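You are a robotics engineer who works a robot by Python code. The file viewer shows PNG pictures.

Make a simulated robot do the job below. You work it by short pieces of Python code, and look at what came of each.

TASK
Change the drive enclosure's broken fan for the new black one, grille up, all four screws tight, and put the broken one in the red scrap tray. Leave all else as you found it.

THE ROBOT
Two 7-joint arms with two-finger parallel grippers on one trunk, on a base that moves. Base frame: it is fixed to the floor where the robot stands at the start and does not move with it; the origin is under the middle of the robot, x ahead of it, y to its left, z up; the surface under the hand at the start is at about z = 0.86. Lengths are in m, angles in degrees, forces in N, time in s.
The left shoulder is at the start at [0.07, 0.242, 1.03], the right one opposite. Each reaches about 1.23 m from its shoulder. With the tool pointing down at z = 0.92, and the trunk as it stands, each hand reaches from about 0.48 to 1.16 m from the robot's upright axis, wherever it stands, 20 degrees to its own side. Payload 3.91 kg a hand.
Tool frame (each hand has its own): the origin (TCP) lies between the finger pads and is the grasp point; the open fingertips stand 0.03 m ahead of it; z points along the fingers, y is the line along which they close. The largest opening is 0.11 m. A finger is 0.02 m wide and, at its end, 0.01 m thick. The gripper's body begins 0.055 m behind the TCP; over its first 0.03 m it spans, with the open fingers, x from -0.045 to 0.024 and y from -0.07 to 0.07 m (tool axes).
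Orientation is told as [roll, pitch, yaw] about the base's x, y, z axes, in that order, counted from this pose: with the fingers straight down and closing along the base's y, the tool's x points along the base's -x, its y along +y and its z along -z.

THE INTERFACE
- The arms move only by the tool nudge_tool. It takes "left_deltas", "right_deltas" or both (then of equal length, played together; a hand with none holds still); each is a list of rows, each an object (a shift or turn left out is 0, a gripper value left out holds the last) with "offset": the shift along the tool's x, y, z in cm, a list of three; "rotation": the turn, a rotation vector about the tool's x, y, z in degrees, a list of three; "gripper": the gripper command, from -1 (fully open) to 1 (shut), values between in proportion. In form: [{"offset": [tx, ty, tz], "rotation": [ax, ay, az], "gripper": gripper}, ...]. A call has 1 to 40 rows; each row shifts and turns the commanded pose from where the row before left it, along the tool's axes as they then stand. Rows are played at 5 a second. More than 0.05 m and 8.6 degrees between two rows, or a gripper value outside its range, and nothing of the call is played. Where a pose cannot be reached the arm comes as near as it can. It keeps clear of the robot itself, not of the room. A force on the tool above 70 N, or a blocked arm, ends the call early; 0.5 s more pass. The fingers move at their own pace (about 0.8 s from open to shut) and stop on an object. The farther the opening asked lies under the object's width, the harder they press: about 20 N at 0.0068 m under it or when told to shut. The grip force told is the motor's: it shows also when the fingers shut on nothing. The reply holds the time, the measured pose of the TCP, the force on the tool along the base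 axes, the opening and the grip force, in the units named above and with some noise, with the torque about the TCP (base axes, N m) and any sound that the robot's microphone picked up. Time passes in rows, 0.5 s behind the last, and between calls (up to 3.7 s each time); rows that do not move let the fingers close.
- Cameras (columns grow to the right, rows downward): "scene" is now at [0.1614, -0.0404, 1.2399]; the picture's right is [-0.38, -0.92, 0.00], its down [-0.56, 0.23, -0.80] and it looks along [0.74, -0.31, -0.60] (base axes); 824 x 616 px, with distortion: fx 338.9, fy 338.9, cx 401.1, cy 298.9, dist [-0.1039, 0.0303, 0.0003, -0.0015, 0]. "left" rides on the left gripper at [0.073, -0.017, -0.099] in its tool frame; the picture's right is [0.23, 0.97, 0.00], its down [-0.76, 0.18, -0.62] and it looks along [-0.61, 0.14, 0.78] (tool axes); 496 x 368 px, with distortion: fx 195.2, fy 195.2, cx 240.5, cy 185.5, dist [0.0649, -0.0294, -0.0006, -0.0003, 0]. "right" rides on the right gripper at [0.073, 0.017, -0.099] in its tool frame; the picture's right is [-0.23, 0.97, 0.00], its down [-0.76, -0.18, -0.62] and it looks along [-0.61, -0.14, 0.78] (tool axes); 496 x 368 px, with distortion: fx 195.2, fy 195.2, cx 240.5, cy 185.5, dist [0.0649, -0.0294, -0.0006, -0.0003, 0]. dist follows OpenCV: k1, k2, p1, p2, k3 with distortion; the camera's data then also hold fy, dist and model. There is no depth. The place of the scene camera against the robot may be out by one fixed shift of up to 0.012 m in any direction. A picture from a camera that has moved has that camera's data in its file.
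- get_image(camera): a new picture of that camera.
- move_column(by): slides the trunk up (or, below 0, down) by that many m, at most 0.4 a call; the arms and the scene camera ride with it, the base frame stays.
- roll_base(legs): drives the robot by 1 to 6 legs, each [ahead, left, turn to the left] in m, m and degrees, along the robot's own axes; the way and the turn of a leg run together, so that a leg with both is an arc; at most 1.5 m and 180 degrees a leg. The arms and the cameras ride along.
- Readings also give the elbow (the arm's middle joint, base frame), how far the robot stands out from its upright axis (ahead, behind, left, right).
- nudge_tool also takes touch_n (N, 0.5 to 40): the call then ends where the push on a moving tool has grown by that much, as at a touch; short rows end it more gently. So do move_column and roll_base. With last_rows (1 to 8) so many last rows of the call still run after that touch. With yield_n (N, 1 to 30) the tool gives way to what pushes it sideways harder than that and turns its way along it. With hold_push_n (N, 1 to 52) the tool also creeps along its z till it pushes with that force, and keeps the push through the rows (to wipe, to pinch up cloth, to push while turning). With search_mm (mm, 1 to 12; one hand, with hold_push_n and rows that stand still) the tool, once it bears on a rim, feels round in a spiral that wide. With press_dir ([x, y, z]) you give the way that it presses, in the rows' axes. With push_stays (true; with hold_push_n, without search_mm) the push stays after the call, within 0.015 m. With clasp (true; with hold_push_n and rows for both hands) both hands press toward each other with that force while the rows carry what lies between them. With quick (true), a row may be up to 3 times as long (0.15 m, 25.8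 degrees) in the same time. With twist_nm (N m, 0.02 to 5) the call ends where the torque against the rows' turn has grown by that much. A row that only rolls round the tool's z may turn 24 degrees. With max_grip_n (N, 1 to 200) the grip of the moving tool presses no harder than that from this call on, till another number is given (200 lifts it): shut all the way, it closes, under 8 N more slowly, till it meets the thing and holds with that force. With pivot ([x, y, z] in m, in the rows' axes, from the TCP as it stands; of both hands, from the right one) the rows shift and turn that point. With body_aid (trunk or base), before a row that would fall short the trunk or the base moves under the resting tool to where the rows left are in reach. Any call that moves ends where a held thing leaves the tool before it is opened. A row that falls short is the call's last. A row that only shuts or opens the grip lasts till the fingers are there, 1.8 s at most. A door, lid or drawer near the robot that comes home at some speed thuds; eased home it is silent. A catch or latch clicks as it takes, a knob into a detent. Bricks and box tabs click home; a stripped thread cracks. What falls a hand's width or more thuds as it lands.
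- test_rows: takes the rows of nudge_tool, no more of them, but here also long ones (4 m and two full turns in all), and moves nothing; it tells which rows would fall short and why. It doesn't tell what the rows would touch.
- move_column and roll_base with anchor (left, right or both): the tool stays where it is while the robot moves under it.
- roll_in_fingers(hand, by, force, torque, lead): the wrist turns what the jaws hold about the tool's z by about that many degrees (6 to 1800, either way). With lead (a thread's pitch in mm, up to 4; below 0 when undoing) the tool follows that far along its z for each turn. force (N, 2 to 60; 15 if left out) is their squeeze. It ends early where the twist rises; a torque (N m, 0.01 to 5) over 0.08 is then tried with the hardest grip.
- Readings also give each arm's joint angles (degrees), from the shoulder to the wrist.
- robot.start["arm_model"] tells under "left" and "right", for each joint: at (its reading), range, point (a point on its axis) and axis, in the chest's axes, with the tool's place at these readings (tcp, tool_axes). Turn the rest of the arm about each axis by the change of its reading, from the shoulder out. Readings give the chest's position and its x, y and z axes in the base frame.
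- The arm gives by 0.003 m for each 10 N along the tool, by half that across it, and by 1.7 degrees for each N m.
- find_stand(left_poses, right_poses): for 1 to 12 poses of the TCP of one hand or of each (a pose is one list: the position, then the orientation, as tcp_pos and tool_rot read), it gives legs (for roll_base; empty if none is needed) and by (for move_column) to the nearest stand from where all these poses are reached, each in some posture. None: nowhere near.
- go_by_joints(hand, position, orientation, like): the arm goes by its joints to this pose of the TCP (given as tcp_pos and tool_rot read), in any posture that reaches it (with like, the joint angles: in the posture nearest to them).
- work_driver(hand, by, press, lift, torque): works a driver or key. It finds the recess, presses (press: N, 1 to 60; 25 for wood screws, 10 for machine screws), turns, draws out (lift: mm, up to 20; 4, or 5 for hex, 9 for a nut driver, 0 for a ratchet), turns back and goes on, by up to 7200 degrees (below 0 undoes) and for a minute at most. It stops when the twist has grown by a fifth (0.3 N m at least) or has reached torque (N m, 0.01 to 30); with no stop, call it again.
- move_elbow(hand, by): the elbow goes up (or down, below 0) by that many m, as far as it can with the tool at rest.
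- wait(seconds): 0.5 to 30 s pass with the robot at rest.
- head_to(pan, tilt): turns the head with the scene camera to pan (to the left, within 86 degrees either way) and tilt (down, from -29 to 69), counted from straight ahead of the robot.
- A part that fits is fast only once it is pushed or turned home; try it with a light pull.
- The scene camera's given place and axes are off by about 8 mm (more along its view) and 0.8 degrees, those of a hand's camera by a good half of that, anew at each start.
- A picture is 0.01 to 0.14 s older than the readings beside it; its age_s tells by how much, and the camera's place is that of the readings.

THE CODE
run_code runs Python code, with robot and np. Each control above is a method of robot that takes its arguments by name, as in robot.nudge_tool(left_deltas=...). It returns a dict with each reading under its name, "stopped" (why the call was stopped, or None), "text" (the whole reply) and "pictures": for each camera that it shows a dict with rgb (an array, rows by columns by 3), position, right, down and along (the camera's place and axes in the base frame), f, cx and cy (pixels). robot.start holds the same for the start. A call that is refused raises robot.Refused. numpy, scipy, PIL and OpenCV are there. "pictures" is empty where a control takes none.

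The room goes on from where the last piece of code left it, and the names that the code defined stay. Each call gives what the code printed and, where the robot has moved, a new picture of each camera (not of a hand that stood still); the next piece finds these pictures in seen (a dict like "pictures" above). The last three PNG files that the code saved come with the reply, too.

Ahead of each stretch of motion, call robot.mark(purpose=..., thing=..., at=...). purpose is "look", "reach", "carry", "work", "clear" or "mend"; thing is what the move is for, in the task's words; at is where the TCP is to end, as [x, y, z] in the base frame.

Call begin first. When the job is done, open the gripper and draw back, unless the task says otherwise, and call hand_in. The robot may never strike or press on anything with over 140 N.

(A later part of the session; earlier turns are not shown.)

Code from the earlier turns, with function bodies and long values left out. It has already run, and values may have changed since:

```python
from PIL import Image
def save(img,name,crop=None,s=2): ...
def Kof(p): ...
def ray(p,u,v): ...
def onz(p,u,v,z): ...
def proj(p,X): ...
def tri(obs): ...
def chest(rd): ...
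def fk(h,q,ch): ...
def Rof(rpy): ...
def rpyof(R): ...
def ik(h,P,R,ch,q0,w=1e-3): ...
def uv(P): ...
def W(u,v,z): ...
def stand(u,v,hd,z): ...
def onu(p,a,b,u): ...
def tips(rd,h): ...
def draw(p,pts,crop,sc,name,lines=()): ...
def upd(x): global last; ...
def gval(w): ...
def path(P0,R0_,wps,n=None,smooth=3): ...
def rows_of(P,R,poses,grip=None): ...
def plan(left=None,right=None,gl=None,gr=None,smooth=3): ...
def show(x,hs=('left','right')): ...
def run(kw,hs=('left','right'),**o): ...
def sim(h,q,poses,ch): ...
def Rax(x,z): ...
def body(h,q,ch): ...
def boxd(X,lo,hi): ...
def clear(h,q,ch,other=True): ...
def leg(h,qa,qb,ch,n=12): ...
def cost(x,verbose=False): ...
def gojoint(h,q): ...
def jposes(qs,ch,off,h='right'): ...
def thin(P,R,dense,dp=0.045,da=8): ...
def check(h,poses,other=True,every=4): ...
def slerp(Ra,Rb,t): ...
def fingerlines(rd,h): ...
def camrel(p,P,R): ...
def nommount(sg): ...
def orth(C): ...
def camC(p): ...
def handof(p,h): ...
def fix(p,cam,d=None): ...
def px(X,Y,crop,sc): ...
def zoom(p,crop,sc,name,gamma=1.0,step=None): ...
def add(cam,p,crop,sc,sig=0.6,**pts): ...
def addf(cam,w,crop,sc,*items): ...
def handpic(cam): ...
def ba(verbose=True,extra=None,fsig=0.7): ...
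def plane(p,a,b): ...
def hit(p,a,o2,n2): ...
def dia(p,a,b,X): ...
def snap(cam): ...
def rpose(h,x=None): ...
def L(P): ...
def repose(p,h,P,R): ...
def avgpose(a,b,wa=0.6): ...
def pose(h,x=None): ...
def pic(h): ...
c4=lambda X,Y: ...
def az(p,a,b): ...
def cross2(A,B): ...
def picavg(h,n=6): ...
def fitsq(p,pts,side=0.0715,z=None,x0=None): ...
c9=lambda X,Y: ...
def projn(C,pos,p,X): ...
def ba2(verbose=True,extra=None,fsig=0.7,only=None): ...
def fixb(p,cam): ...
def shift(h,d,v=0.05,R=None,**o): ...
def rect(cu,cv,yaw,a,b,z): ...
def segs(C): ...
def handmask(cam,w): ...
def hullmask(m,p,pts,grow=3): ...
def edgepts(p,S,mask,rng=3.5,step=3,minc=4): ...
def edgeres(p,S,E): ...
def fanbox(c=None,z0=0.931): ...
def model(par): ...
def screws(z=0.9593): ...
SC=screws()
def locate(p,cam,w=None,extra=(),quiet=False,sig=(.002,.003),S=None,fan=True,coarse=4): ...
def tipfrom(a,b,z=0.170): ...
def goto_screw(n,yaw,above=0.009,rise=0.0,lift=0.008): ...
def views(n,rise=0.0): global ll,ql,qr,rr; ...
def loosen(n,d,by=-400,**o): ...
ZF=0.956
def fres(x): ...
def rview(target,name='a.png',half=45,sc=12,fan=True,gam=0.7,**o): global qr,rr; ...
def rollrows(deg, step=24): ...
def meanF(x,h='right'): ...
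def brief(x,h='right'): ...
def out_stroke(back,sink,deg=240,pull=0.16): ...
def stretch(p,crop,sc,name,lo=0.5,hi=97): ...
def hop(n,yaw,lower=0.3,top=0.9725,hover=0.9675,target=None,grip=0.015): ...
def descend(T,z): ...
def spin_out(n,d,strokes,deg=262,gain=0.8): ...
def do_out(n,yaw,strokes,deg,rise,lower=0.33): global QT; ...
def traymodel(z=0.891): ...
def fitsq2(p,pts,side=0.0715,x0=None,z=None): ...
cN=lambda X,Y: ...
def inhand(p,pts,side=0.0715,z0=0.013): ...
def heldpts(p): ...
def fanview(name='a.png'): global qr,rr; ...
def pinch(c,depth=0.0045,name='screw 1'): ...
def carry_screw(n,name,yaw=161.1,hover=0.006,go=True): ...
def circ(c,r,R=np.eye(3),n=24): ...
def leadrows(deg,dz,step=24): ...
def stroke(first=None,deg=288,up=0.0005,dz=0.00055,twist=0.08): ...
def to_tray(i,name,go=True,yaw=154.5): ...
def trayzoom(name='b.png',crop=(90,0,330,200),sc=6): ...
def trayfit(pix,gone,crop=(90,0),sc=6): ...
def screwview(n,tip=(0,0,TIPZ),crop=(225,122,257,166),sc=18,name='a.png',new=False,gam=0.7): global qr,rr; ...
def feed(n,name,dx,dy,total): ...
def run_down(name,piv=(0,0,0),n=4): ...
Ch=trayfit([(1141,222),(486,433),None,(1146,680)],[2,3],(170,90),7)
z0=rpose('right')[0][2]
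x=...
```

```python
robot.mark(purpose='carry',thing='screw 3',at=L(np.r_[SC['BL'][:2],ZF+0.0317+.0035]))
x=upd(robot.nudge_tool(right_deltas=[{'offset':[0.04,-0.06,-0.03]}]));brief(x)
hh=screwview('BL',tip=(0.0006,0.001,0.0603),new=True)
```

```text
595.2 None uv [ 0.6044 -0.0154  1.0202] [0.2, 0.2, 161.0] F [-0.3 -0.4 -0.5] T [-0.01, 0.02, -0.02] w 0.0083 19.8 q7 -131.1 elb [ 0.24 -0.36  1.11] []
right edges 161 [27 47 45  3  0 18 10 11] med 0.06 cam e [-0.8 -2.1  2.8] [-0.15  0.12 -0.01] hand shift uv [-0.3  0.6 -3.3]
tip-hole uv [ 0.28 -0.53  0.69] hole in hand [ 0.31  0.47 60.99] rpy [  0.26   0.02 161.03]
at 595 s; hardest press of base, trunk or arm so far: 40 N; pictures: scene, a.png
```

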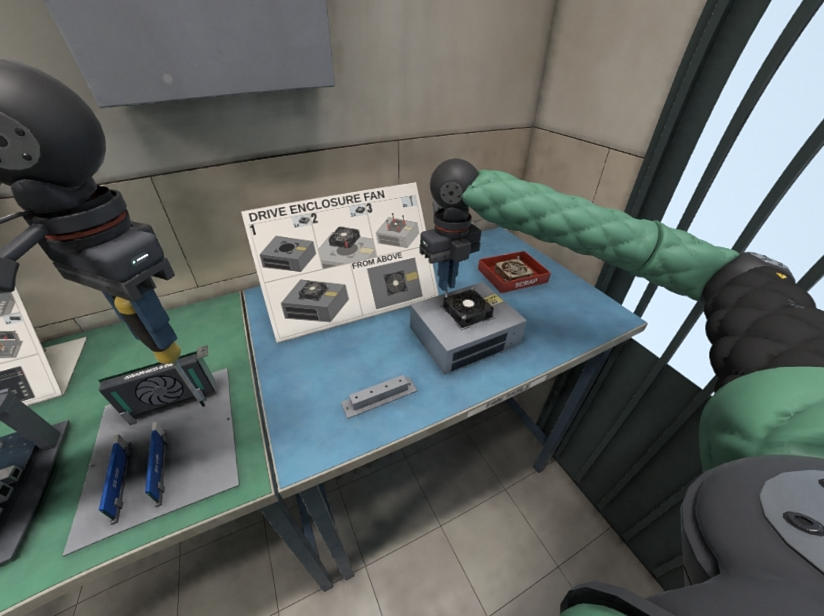

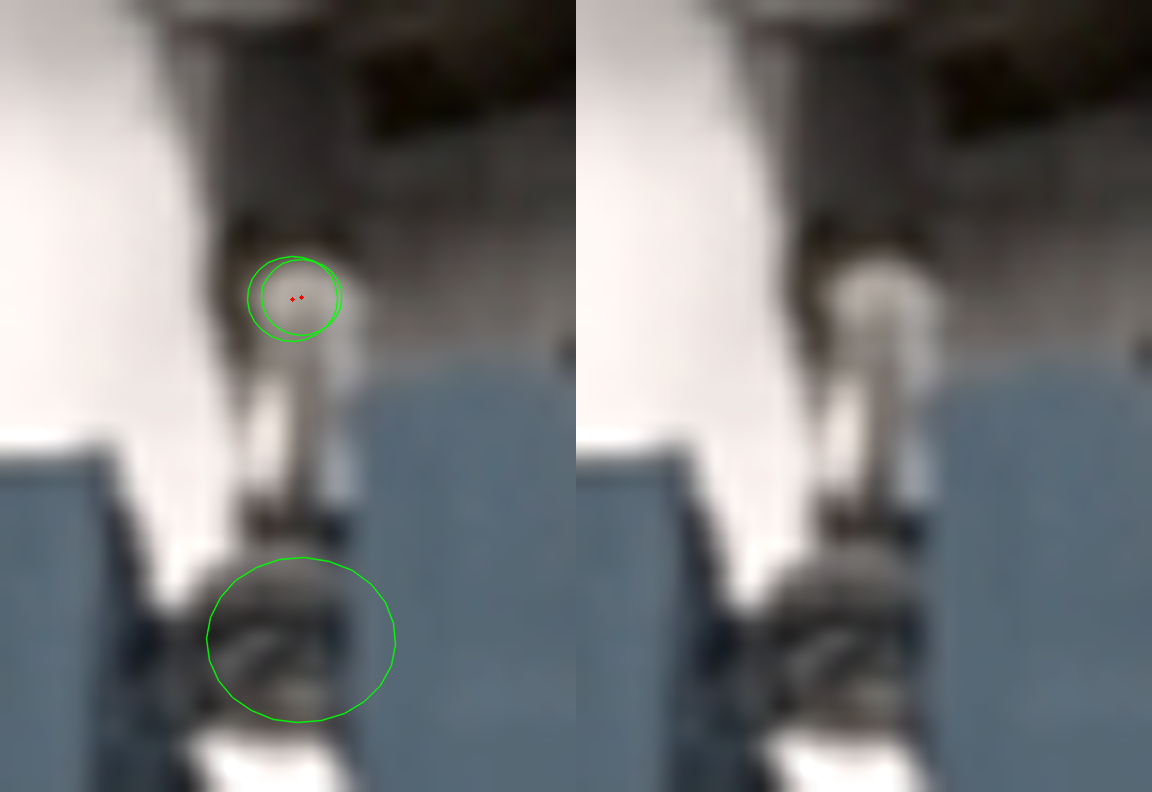

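```python
x=feed('BL','screw 3',0.0,-0.0003,0.0296)
hh=screwview('BL',tip=(0,0,0.0603),new=True,crop=(225,130,257,174))
```

```text
598.0 None uv [ 0.603  -0.0152  0.9918] [0.2, 0.2, 161.0] F [ 0.1  0.7 -0.3] T [0.0, -0.03, -0.01] w 0.0083 20.4 q7 -131.4 elb [ 0.24 -0.35  1.11] []
right edges 160 [29 47 44  0  0 19 11 10] med 0.06 cam e [ 0.  -3.1  2.8] [-0.08  0.1   0.02] hand shift uv [ 0.4 -0.4 -4. ]
tip-hole uv [ -0.56   0.38 -27.88] hole in hand [ 0.62  0.49 32.42] rpy [  0.24   0.12 161.01]
at 598 s; hardest press of base, trunk or arm so far: 40 N; pictures: scene, right, a.png
```

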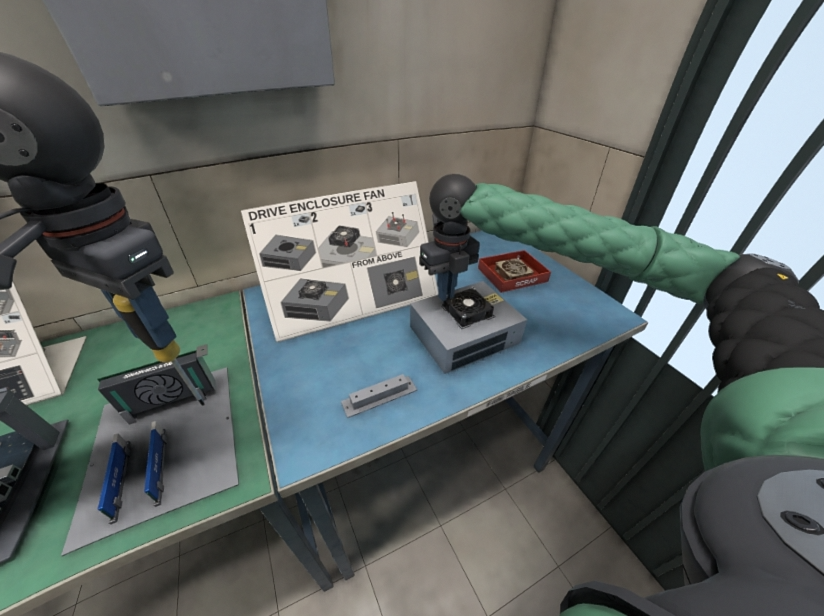

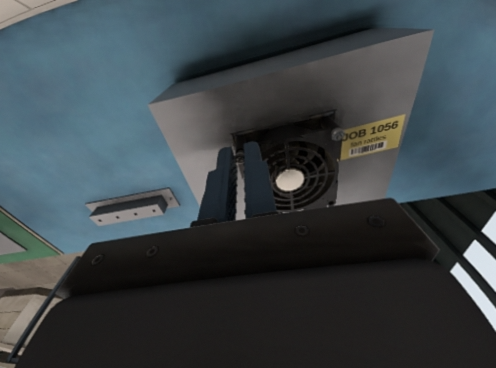

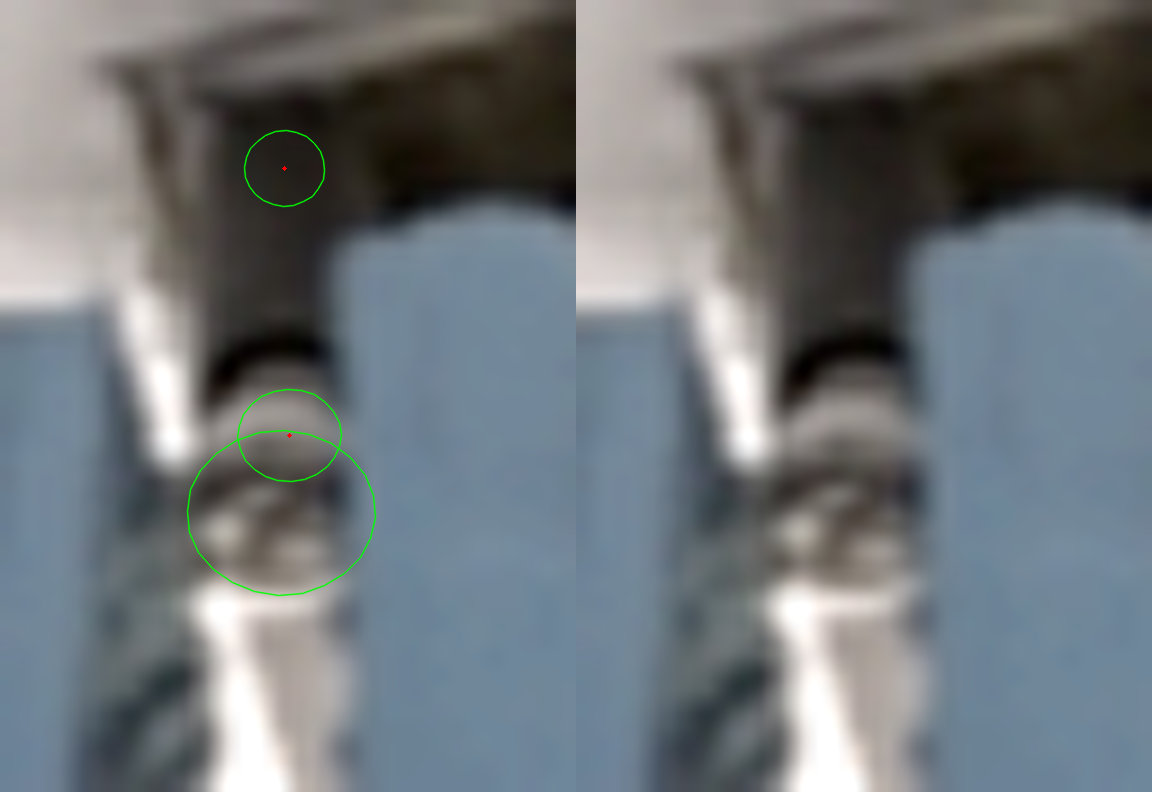

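```python
def run_down(name,n,first_dz,piv=(0,0,0)):
    P,R=rpose('right')
    robot.mark(purpose='work',thing=name+' (start it and run it down by hand)',at=L(P))
    x=upd(robot.nudge_tool(right_deltas=leadrows(288,first_dz),pivot=list(piv)));brief(x);f=np.array(x['right_ft_force'],float)
    if x['stopped'] or np.linalg.norm(f)>12: return None
    rview(SC[n],half=25,sc=14,name='c.png')
    x=stroke(first=np.r_[np.clip(f[:2]*0.00012,-.0005,.0005),0],up=0.0007)
    for i in range(2):
        if not x: return None
        x=stroke(up=0.0005)
    return x
x=run_down('screw 3','BL',0.0016,(0.0002,0.0001,0))
d=rview(SC['BL'],half=25,sc=14)
Image.fromarray(np.hstack([np.array(Image.open('c.png')),np.array(Image.open('a.png'))])).save('a.png')
```

```text
601.0 None uv [ 0.6037 -0.0155  0.9893] [0.4, -0.4, -126.9] F [ 0.8 -2.2 -0.9] T [-0.06, 0.04, -0.05] w 0.0083 20.0 q7 155.6 elb [ 0.24 -0.34  1.07] []
right edges 129 [60 51  0 18  0  0  0  0] med 0.06 cam e [ 0.6 -5.9  8.4] [0.02 0.   0.01] hand shift uv [  0.2  -0.9 -10.3]
crop (215, 121, 265, 171) fingertips z 0.9496 fingertips-target uv [-0.1 -1.2 -9.7] target in hand [ 1.1 -0.2 20.3] rpy [   0.38   -0.44 -126.91]
  closed F [-2.0, -0.8, 0.2] 608.2 None uv [ 0.6036 -0.0164  0.991 ] [0.3, -0.5, -127.0] F [-0.4 -3.4 -0.7] T [-0.12, 0.0, -0.01] w 0.0082 19.9 q7 155.8 elb [ 0.24 -0.34  1.07] []
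  closed F [-0.2, -0.7, 0.4] 615.4 None uv [ 0.6041 -0.0169  0.9915] [0.3, -0.1, -127.2] F [ 2.9 -0.5  0.3] T [-0.07, -0.08, 0.0] w 0.0082 20.1 q7 155.9 elb [ 0.24 -0.34  1.07] []
  closed F [0.1, -0.4, 0.4] 622.7 None uv [ 0.6043 -0.0155  0.9909] [0.1, -0.3, -127.0] F [ 2.6 -0.6 -0.1] T [0.03, -0.03, -0.03] w 0.0084 19.8 q7 155.8 elb [ 0.24 -0.34  1.07] []
right edges 144 [60 53  0 31  0  0  0  0] med 0.05 cam e [ 0.3 -2.   2.7] [-0.01 -0.01  0.05] hand shift uv [ 0.2 -0.2 -3.4]
crop (215, 121, 265, 171) fingertips z 0.9575 fingertips-target uv [ 0.  -0.2 -1.8] target in hand [ 0.1 -0.1 28.2] rpy [   0.17   -0.26 -127.03]
at 623 s; hardest press of base, trunk or arm so far: 40 N; pictures: scene, right, c.png, a.png
```

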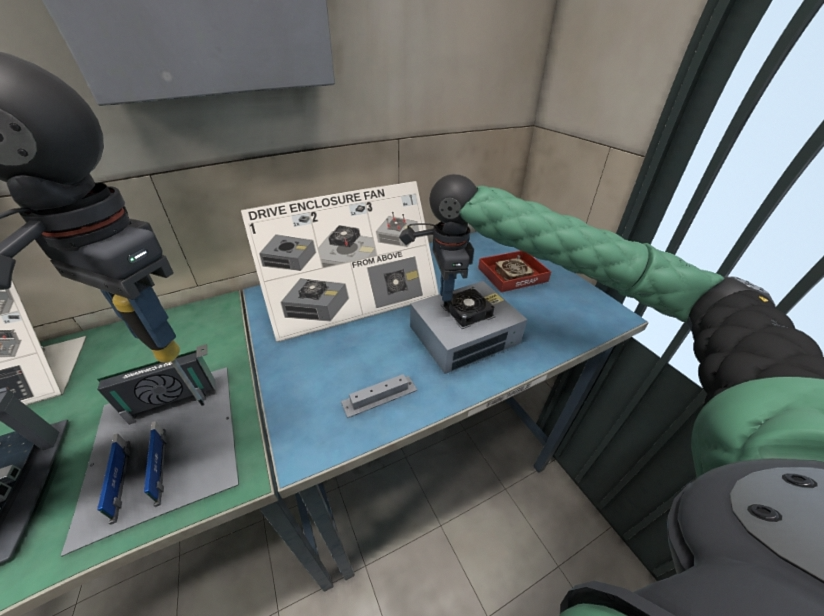

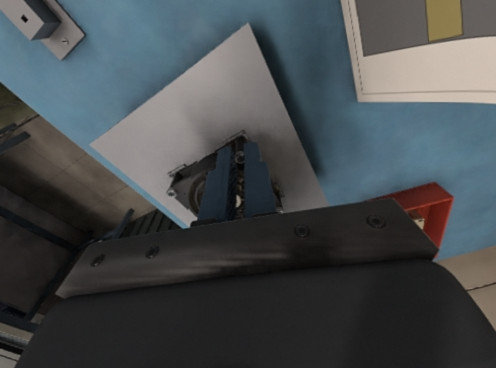

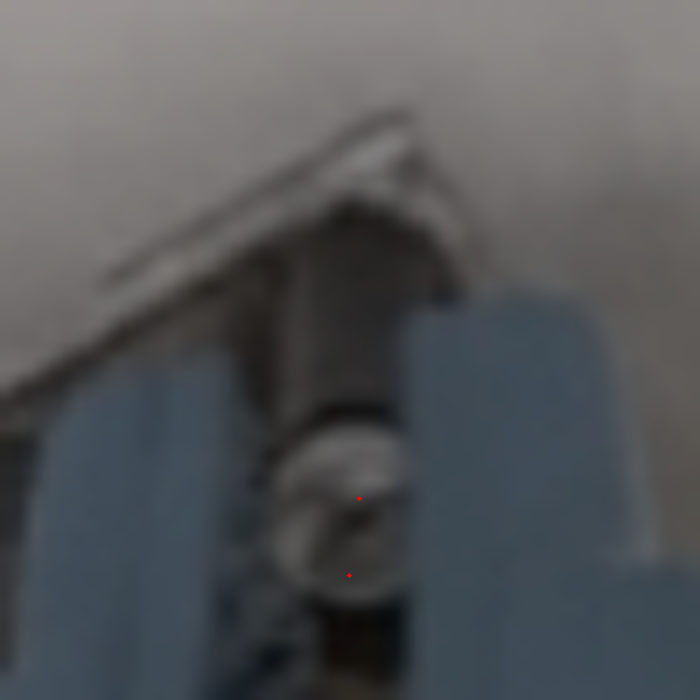

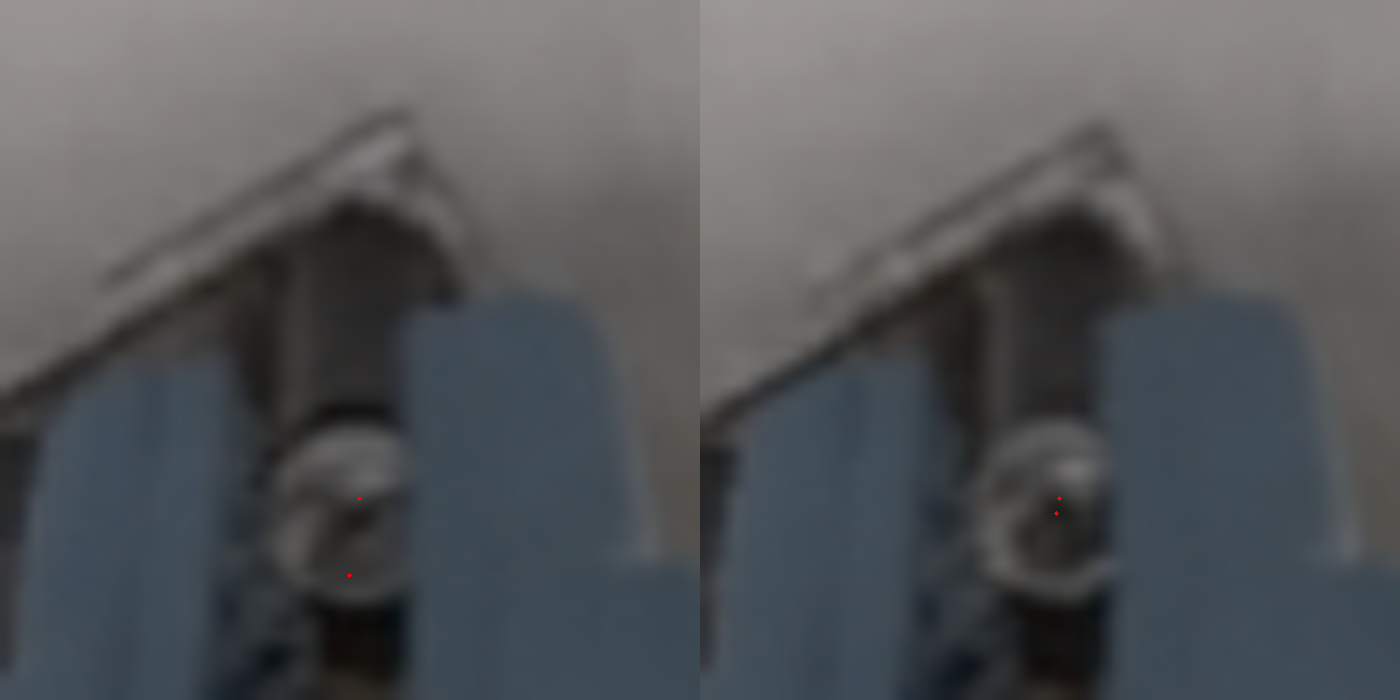

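```python
x=stroke(up=0.0002,dz=0.0005,twist=0.07)
d=rview(SC['BL'],half=25,sc=14)
if x:
    x=to_tray(0,'screw 4',yaw=148)
    rr=picavg('right');trayzoom(crop=(120,110,290,240),sc=8)
```

```text
closed F [0.7, 0.8, -0.1] 629.9 None uv [ 0.6042 -0.0157  0.9908] [0.5, -0.4, -127.1] F [-0.1 -3.5  0.1] T [-0.07, -0.01, 0.01] w 0.0082 20.6 q7 155.9 elb [ 0.24 -0.34  1.07] []
right edges 146 [60 54  0 32  0  0  0  0] med 0.04 cam e [ 0.2 -1.5  2.3] [ 0.01  0.01 -0.  ] hand shift uv [ 0.1 -0.4 -2.8]
crop (215, 121, 265, 171) fingertips z 0.9574 fingertips-target uv [-0.1 -0.5 -1.9] target in hand [ 0.5 -0.  28.1] rpy [   0.47   -0.46 -127.1 ]
634.3 None uv [ 0.748  -0.3629  0.9332] [-0.1, -0.1, 148.3] F [ 0.7 -0.6  0.4] T [0.04, 0.02, 0.0] w 0.0192 0.2 q7 -163.2 elb [ 0.24 -0.36  1.11] []
(120, 110, 290, 240) 8 [[ 978.  336.]
 [ 362.  519.]
 [ 651.  920.]
 [1156.  804.]]
at 634 s; hardest press of base, trunk or arm so far: 40 N; pictures: scene, right, a.png, b.png
```

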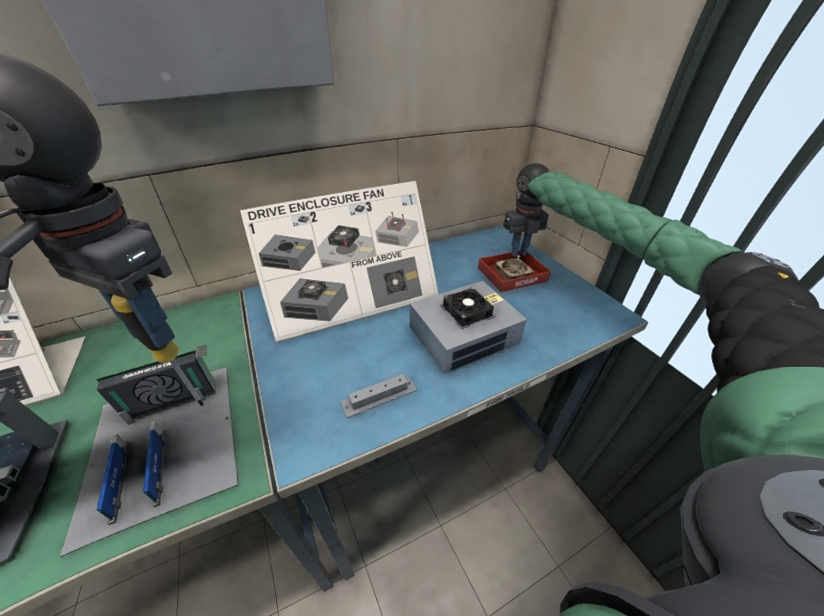

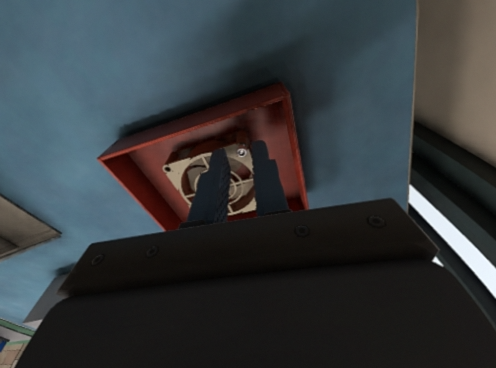

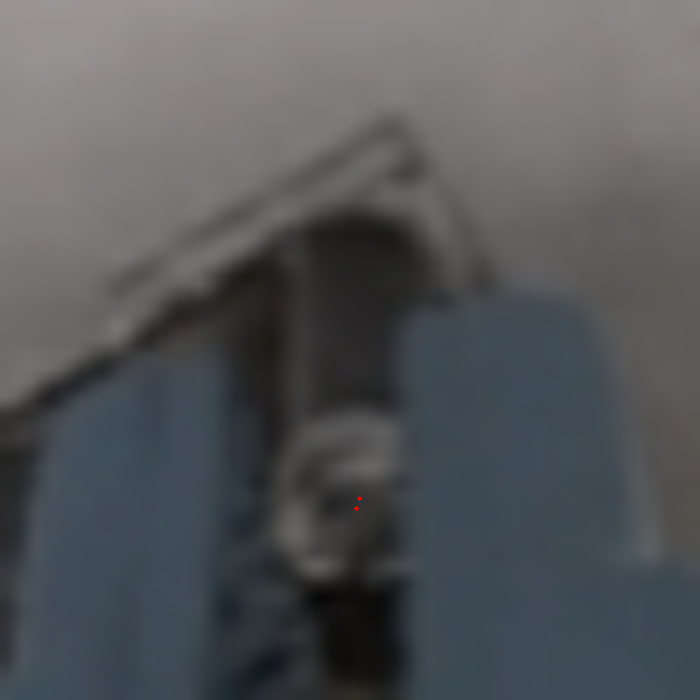

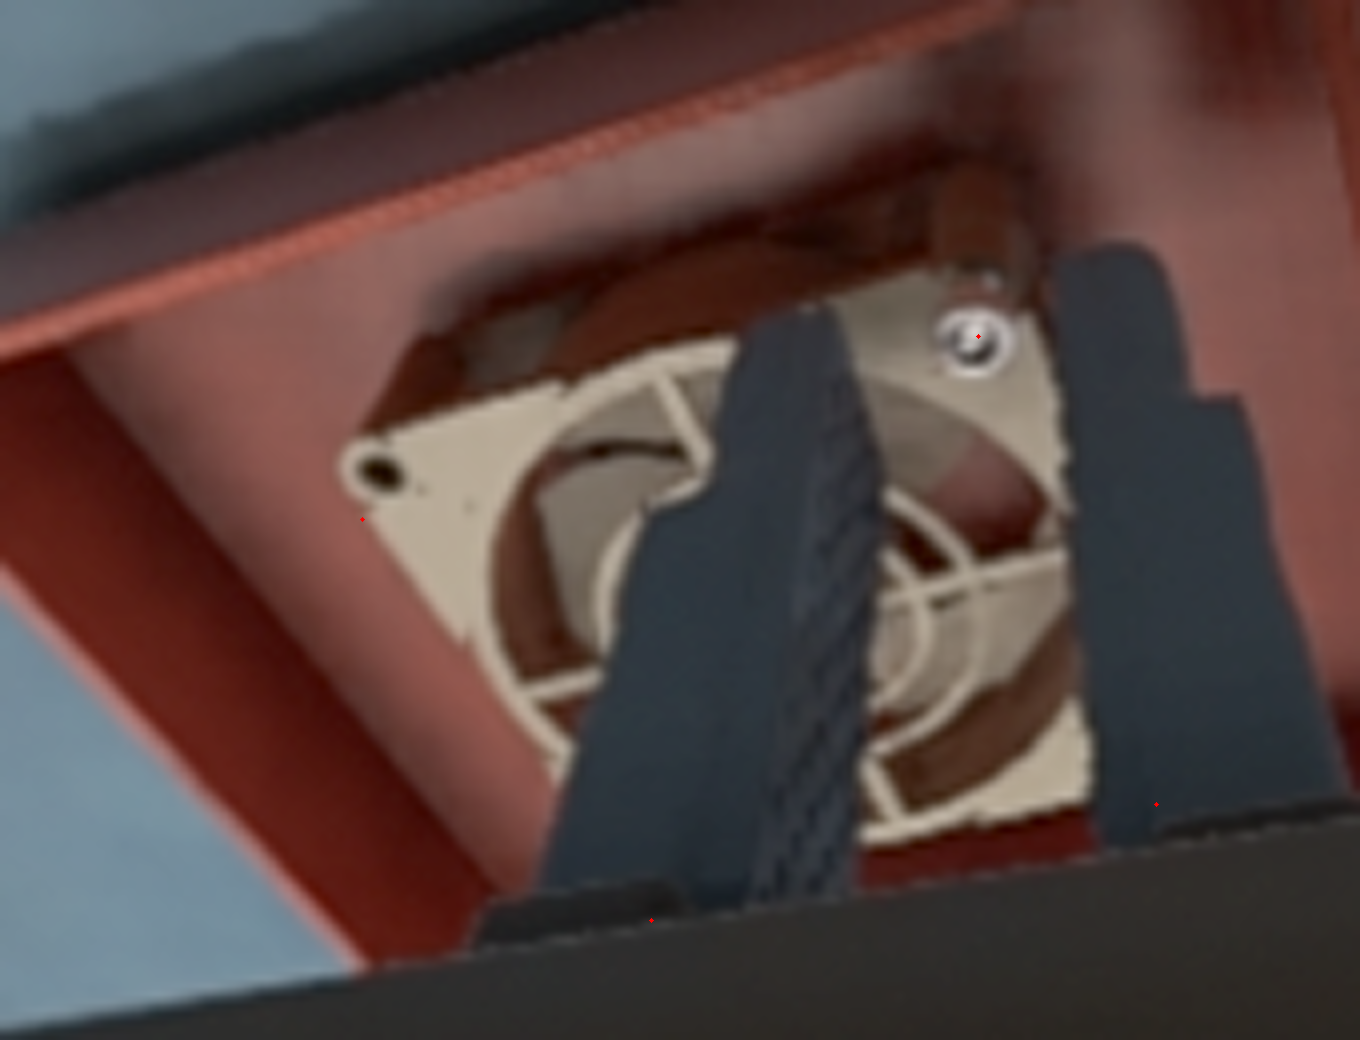

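```python
Ch=trayfit([(974,342),(379,472),None,None],[1,2,3],(120,110),8)
z0=pose('right')[0][2]
if abs(Ch[0][:2]).max()<.003 and .034<Ch[0][2]<.042:
    x=pinch(Ch[0],depth=0.0045,name='screw 4')
    if x and .007<x['right_grip_width']<.0095:
        tz=Ch[0][2]-(z0-pose('right')[0][2])+0.0337;print('tipz',tz)
        x=carry_screw('FR','screw 4',hover=0.005)
        hh=screwview('FR',tip=(0,0,tz),new=True)
```

```text
shift [ 0.4  1.1 -0.2] -0.82 res [ 0.02 -0.01 -0.01  0.01]
[[ -1.5   0.6  38.4]
 [ -7.8 -70.6  47.4]
 [-79.  -64.3  47.8]
 [-72.7   6.9  47.5]]
635.2 None uv [ 0.7468 -0.3635  0.9206] [-0.1, -0.1, 148.2] F [ 0.4 -0.1 -0.1] T [-0.01, -0.03, 0.01] w 0.0192 0.0 q7 -163.2 elb [ 0.24 -0.35  1.11] []
636.0 None uv [ 0.7453 -0.363   0.92  ] [-0.1, -0.2, 148.2] F [ 0.01 -0.11  0.06] T [-0.01, -0.01, -0.02] w 0.0081 20.3 q7 -163.2 elb [ 0.24 -0.35  1.11] []
tipz 0.05868008103749553
640.1 None uv [ 0.5333 -0.0867  1.0248] [-0.2, 0.0, 161.3] F [ 0.5  0.7 -0.4] T [0.0, 0.01, -0.02] w 0.0081 20.2 q7 -137.0 elb [ 0.13 -0.39  1.17] []
right edges 193 [60  4 42 29  6 22 14 16] med 0.09 cam e [-0.1 -2.2  2.2] [-0.21  0.24  0.09] hand shift uv [-0.1 -0.4 -2.8]
tip-hole uv [ 0.15 -0.39  7.19] hole in hand [-0.12 -0.39 65.88] rpy [ -0.03  -0.25 161.35]
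at 640 s; hardest press of base, trunk or arm so far: 40 N; pictures: scene, right, a.png
```

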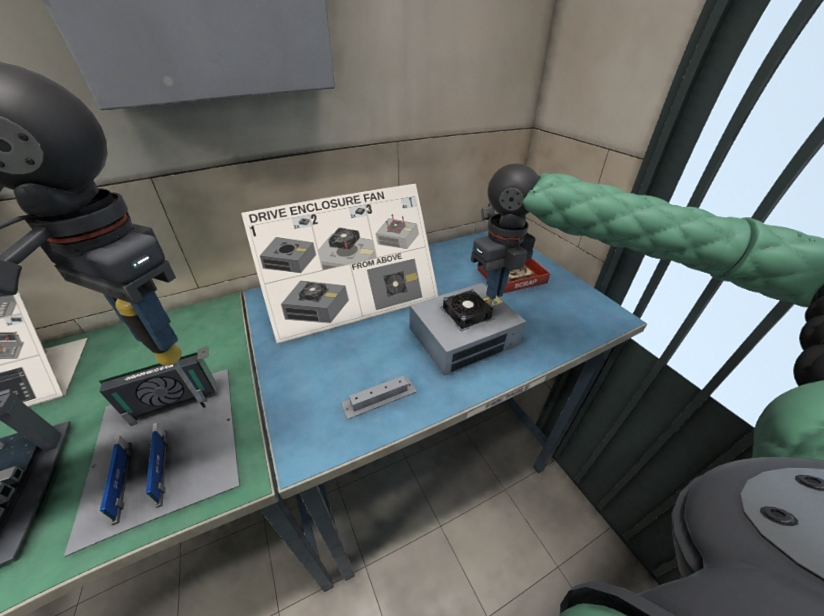

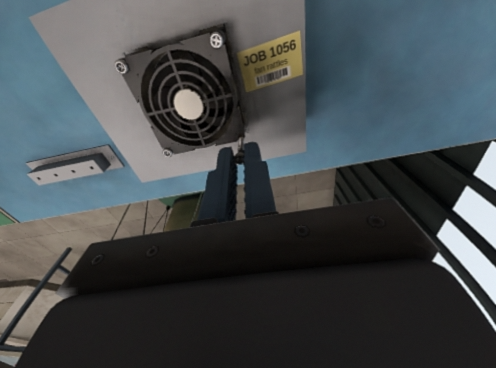

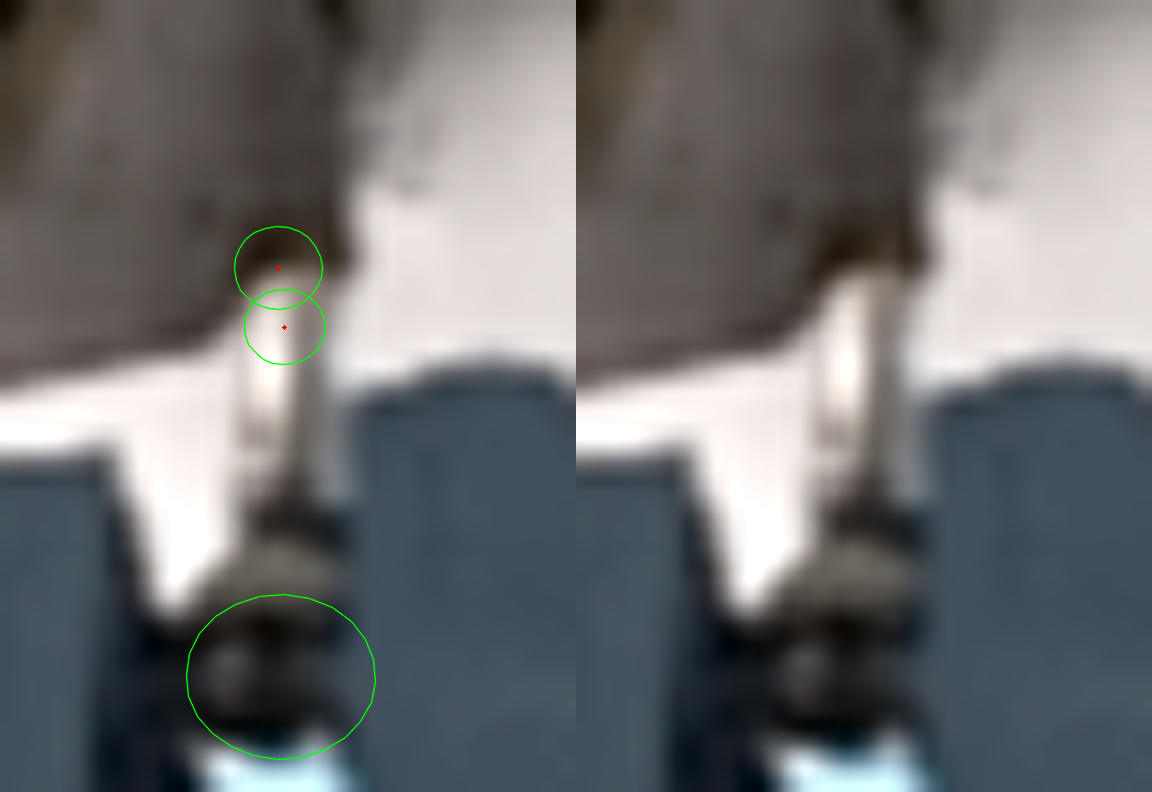

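```python
robot.mark(purpose='carry',thing='screw 4',at=L(np.r_[SC['FR'][:2],ZF+0.0317+.0035]))
x=upd(robot.nudge_tool(right_deltas=[{'offset':[-0.04,-0.06,0.22]},{'offset':[0,0,0.18]}]));brief(x)
hh=screwview('FR',tip=(0.0003,0.0004,0.0595),new=True)
```

```text
640.7 None uv [ 0.5317 -0.0864  1.0208] [-0.3, 0.0, 161.2] F [ 1.3 -0.5 -0.1] T [-0.03, 0.0, -0.02] w 0.0081 19.8 q7 -137.0 elb [ 0.13 -0.39  1.17] []
right edges 199 [60  4 43 29 10 22 14 17] med 0.09 cam e [-1.1 -3.   2. ] [-0.19  0.38  0.1 ] hand shift uv [ 0.8  0.1 -3.2]
tip-hole uv [ 0.21 -0.56  1.99] hole in hand [ 0.1  -0.16 61.49] rpy [  0.03  -0.3  161.37]
at 641 s; hardest press of base, trunk or arm so far: 40 N; pictures: scene, right, a.png
```

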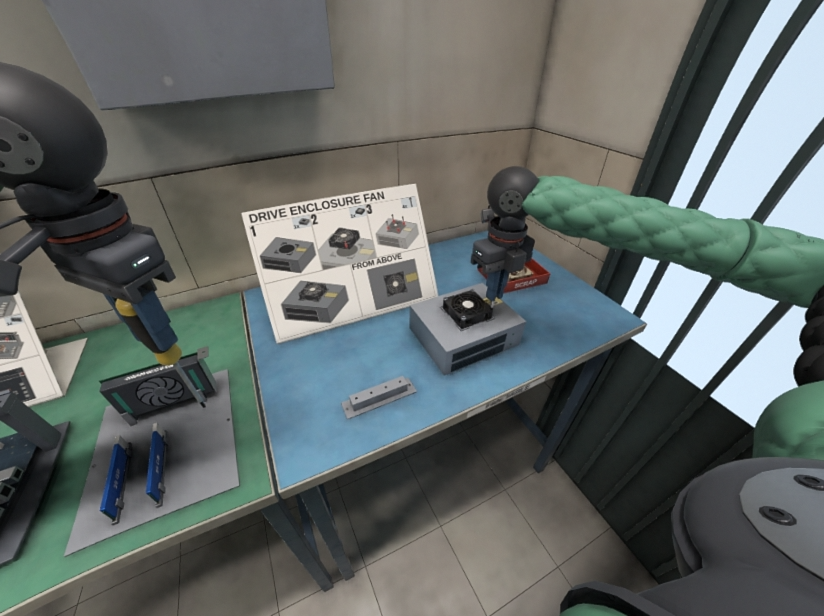

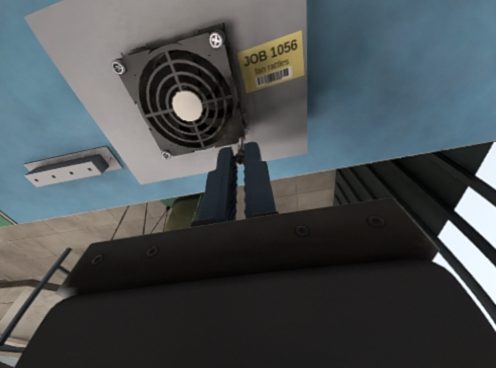

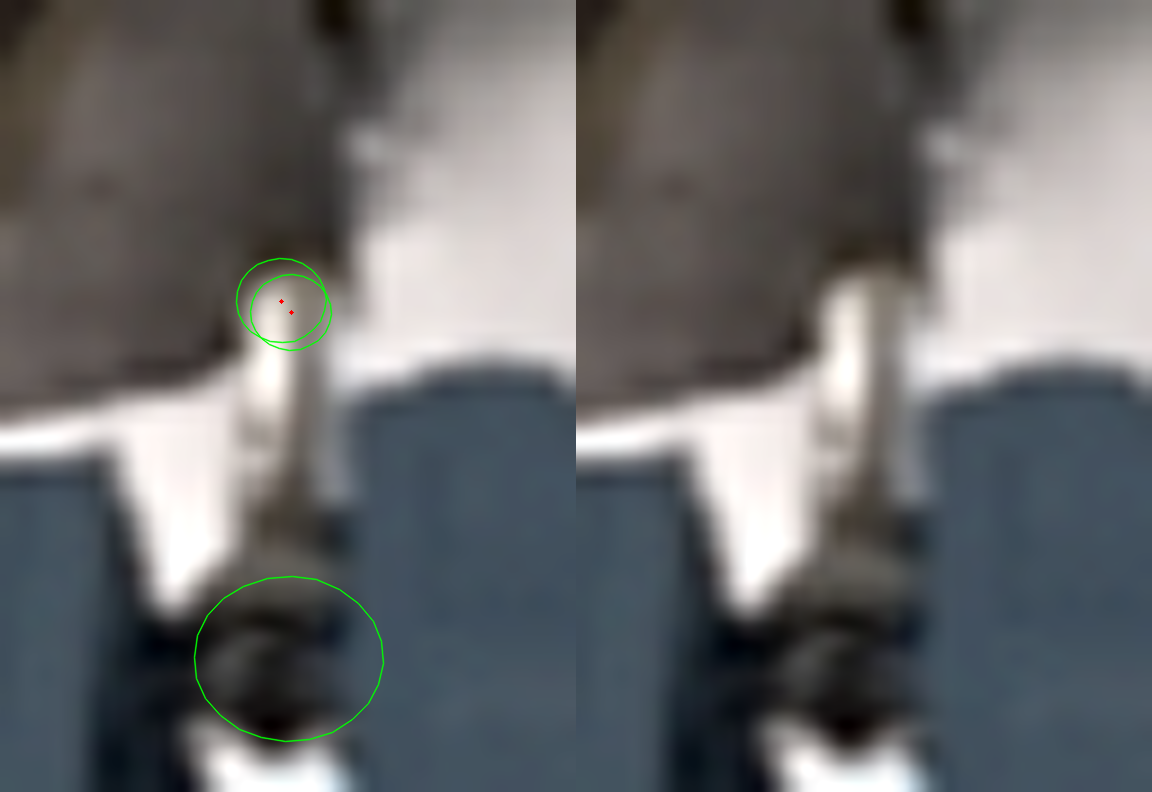

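```python
x=feed('FR','screw 4',-0.0001,-0.0003,0.0303)
hh=screwview('FR',tip=(0,0,0.0595),new=True,crop=(225,130,257,174))
```

```text
643.9 stopped in row 13 (right hand): the force on the tool changed by as much as was asked; the commanded pose now lies on the row's line, as far along as the tool got uv [ 0.5319 -0.0851  0.9919] [-0.3, 0.0, 161.3] F [0.1 0.6 0.1] T [-0.04, -0.01, 0.01] w 0.0081 20.2 q7 -137.0 elb [ 0.13 -0.39  1.16] ["stopped in row 13 (right hand): the force on the tool changed by as much as was asked; the commanded pose now lies on the row's line, as far along as the tool got"]
right edges 216 [58  2 45 31 15 26 17 22] med 0.09 cam e [-1.3 -2.6  1.9] [-0.2   0.38  0.06] hand shift uv [ 0.6  0.3 -2.8]
tip-hole uv [ -0.12   1.1  -26.74] hole in hand [-0.03  1.1  32.76] rpy [  0.01  -0.32 161.43]
at 644 s; hardest press of base, trunk or arm so far: 40 N; pictures: scene, right, a.png
```

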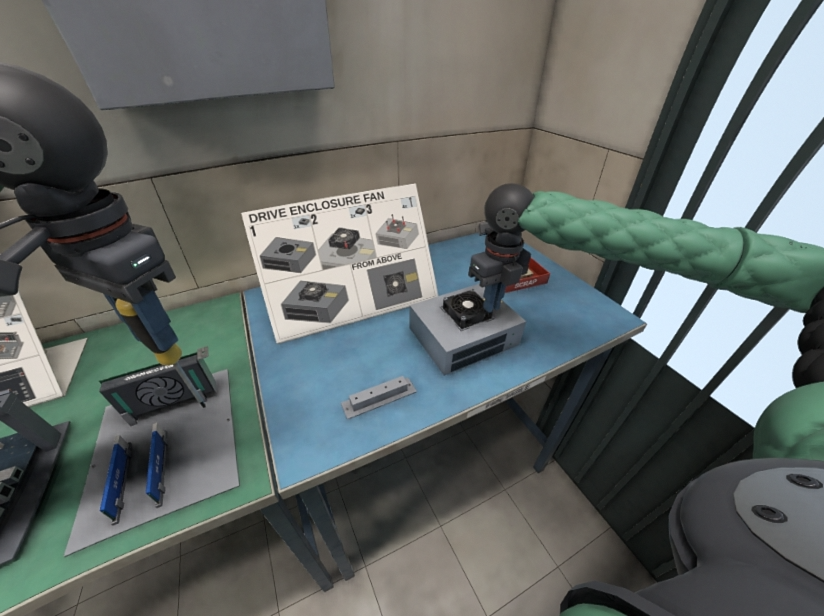

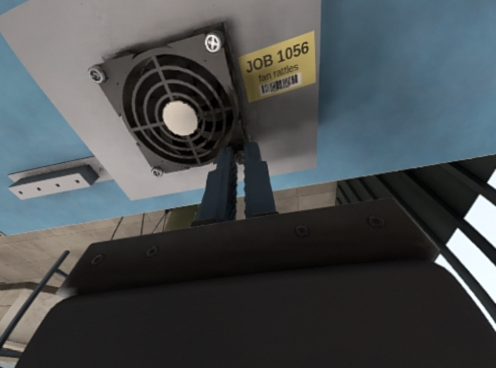

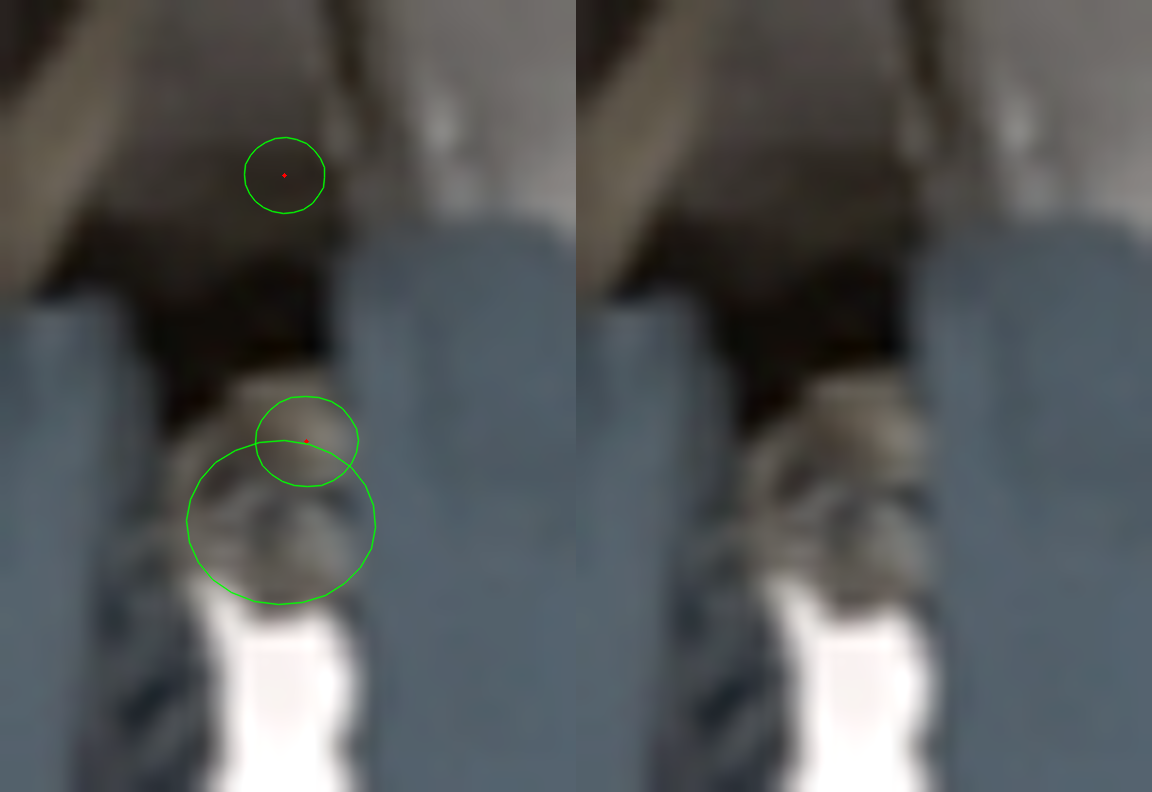

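```python
robot.mark(purpose='carry',thing='screw 4',at=L(np.r_[SC['FR'][:2],ZF+0.0317+.0035]))
x=upd(robot.nudge_tool(right_deltas=[{'offset':[0,0.09,0.02]},{'offset':[0,0,0.06]},{'offset':[0,0,0.04]},{},{},{}]));brief(x)
hh=screwview('FR',tip=(0,0,0.0595),new=True,crop=(225,130,257,174))
```

```text
645.2 None uv [ 0.5329 -0.0876  0.9923] [-0.2, 0.0, 161.1] F [0.25 0.53 2.03] T [0.07, 0.01, -0.01] w 0.0081 20.3 q7 -137.2 elb [ 0.13 -0.39  1.16] []
right edges 215 [57  2 45 31 15 26 17 22] med 0.09 cam e [-1.2 -3.2  2.6] [-0.32  0.32 -0.09] hand shift uv [ 0.4  0.4 -3.6]
tip-hole uv [ -0.62   0.03 -27.11] hole in hand [ 0.45 -0.02 32.39] rpy [ -0.11  -0.36 161.43]
at 645 s; hardest press of base, trunk or arm so far: 40 N; pictures: scene, a.png
```

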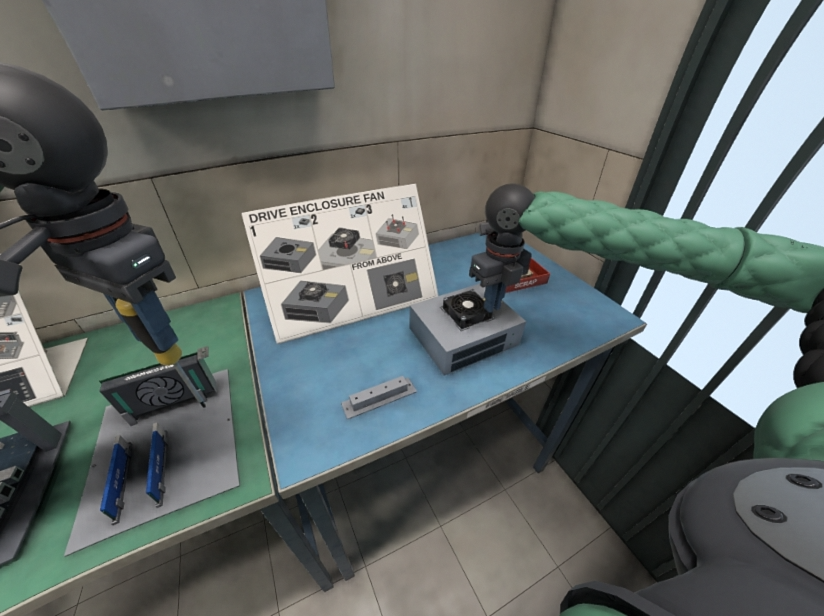

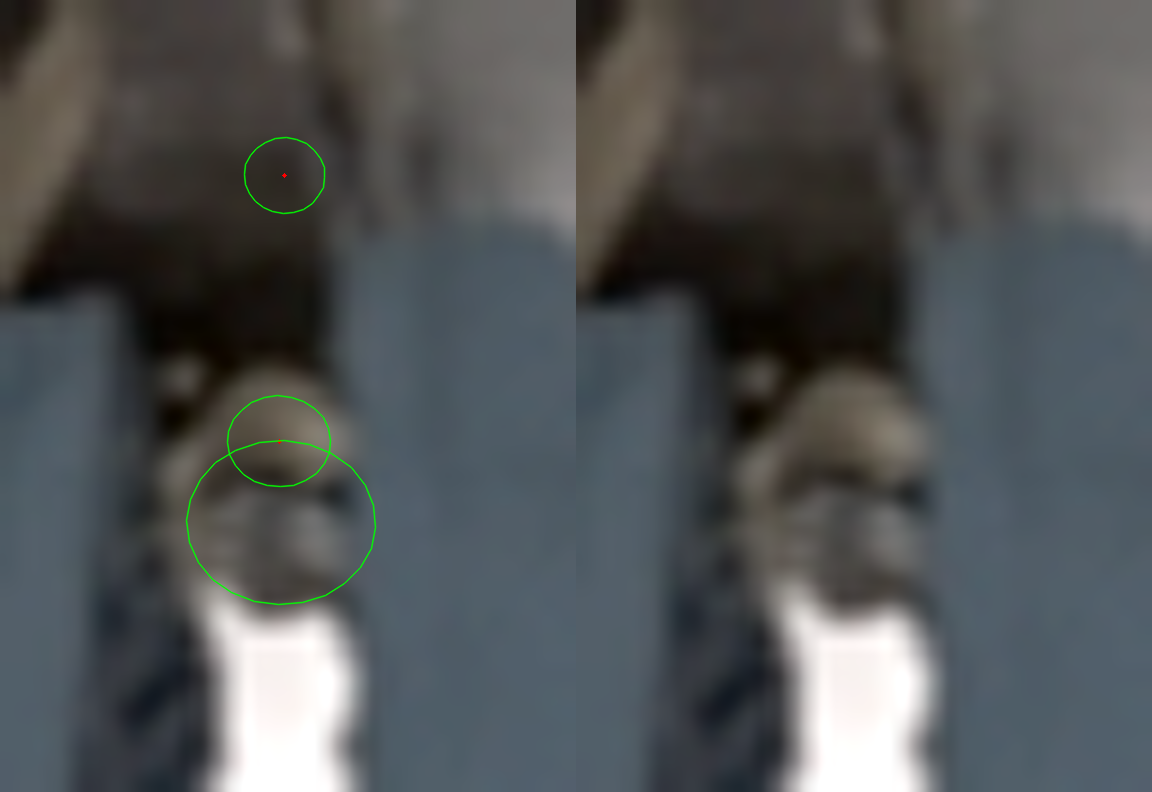

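```python
robot.mark(purpose='work',thing='screw 4 (start it by hand)',at=L(rpose('right')[0]))
x=upd(robot.nudge_tool(right_deltas=leadrows(288,0.0006)+[{},{},{}]));brief(x)
d=rview(SC['FR'],half=25,sc=14,name='c.png')
x=upd(robot.nudge_tool(right_deltas=[{'offset':[0,0,-0.22]},{},{},{}]));brief(x)
d=rview(SC['FR'],half=25,sc=14)
Image.fromarray(np.hstack([np.array(Image.open('c.png')),np.array(Image.open('a.png'))])).save('a.png')
```

```text
648.8 None uv [ 0.5318 -0.0862  0.9894] [-0.1, 0.2, -126.8] F [1.16 1.53 0.47] T [0.03, -0.02, 0.02] w 0.0081 19.9 q7 150.7 elb [ 0.13 -0.4   1.15] []
right edges 136 [ 0 28 35 43  0 12  9  9] med 0.05 cam e [ 1.  -2.   1.9] [-0.16  0.05 -0.08] hand shift uv [ 1.  -0.5 -2.5]
crop (215, 121, 265, 171) fingertips z 0.9566 fingertips-target uv [-0.  -0.4 -2.7] target in hand [ 0.4 -0.1 27.3] rpy [  -0.16   -0.   -126.73]
649.7 None uv [ 0.5321 -0.0872  0.9925] [-0.1, 0.1, -126.8] F [0.09 0.08 0.12] T [-0.04, 0.0, 0.0] w 0.0081 20.0 q7 150.7 elb [ 0.13 -0.4   1.15] []
right edges 136 [ 0 28 34 44  0 12  9  9] med 0.06 cam e [ 0.4 -2.4  2.3] [-0.14  0.02 -0.06] hand shift uv [ 0.5 -0.1 -3.1]
crop (215, 121, 265, 171) fingertips z 0.9588 fingertips-target uv [ 0.  -1.  -0.5] target in hand [ 0.9 -0.4 29.5] rpy [  -0.15   -0.05 -126.72]
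at 650 s; hardest press of base, trunk or arm so far: 40 N; pictures: scene, right, c.png, a.png
```

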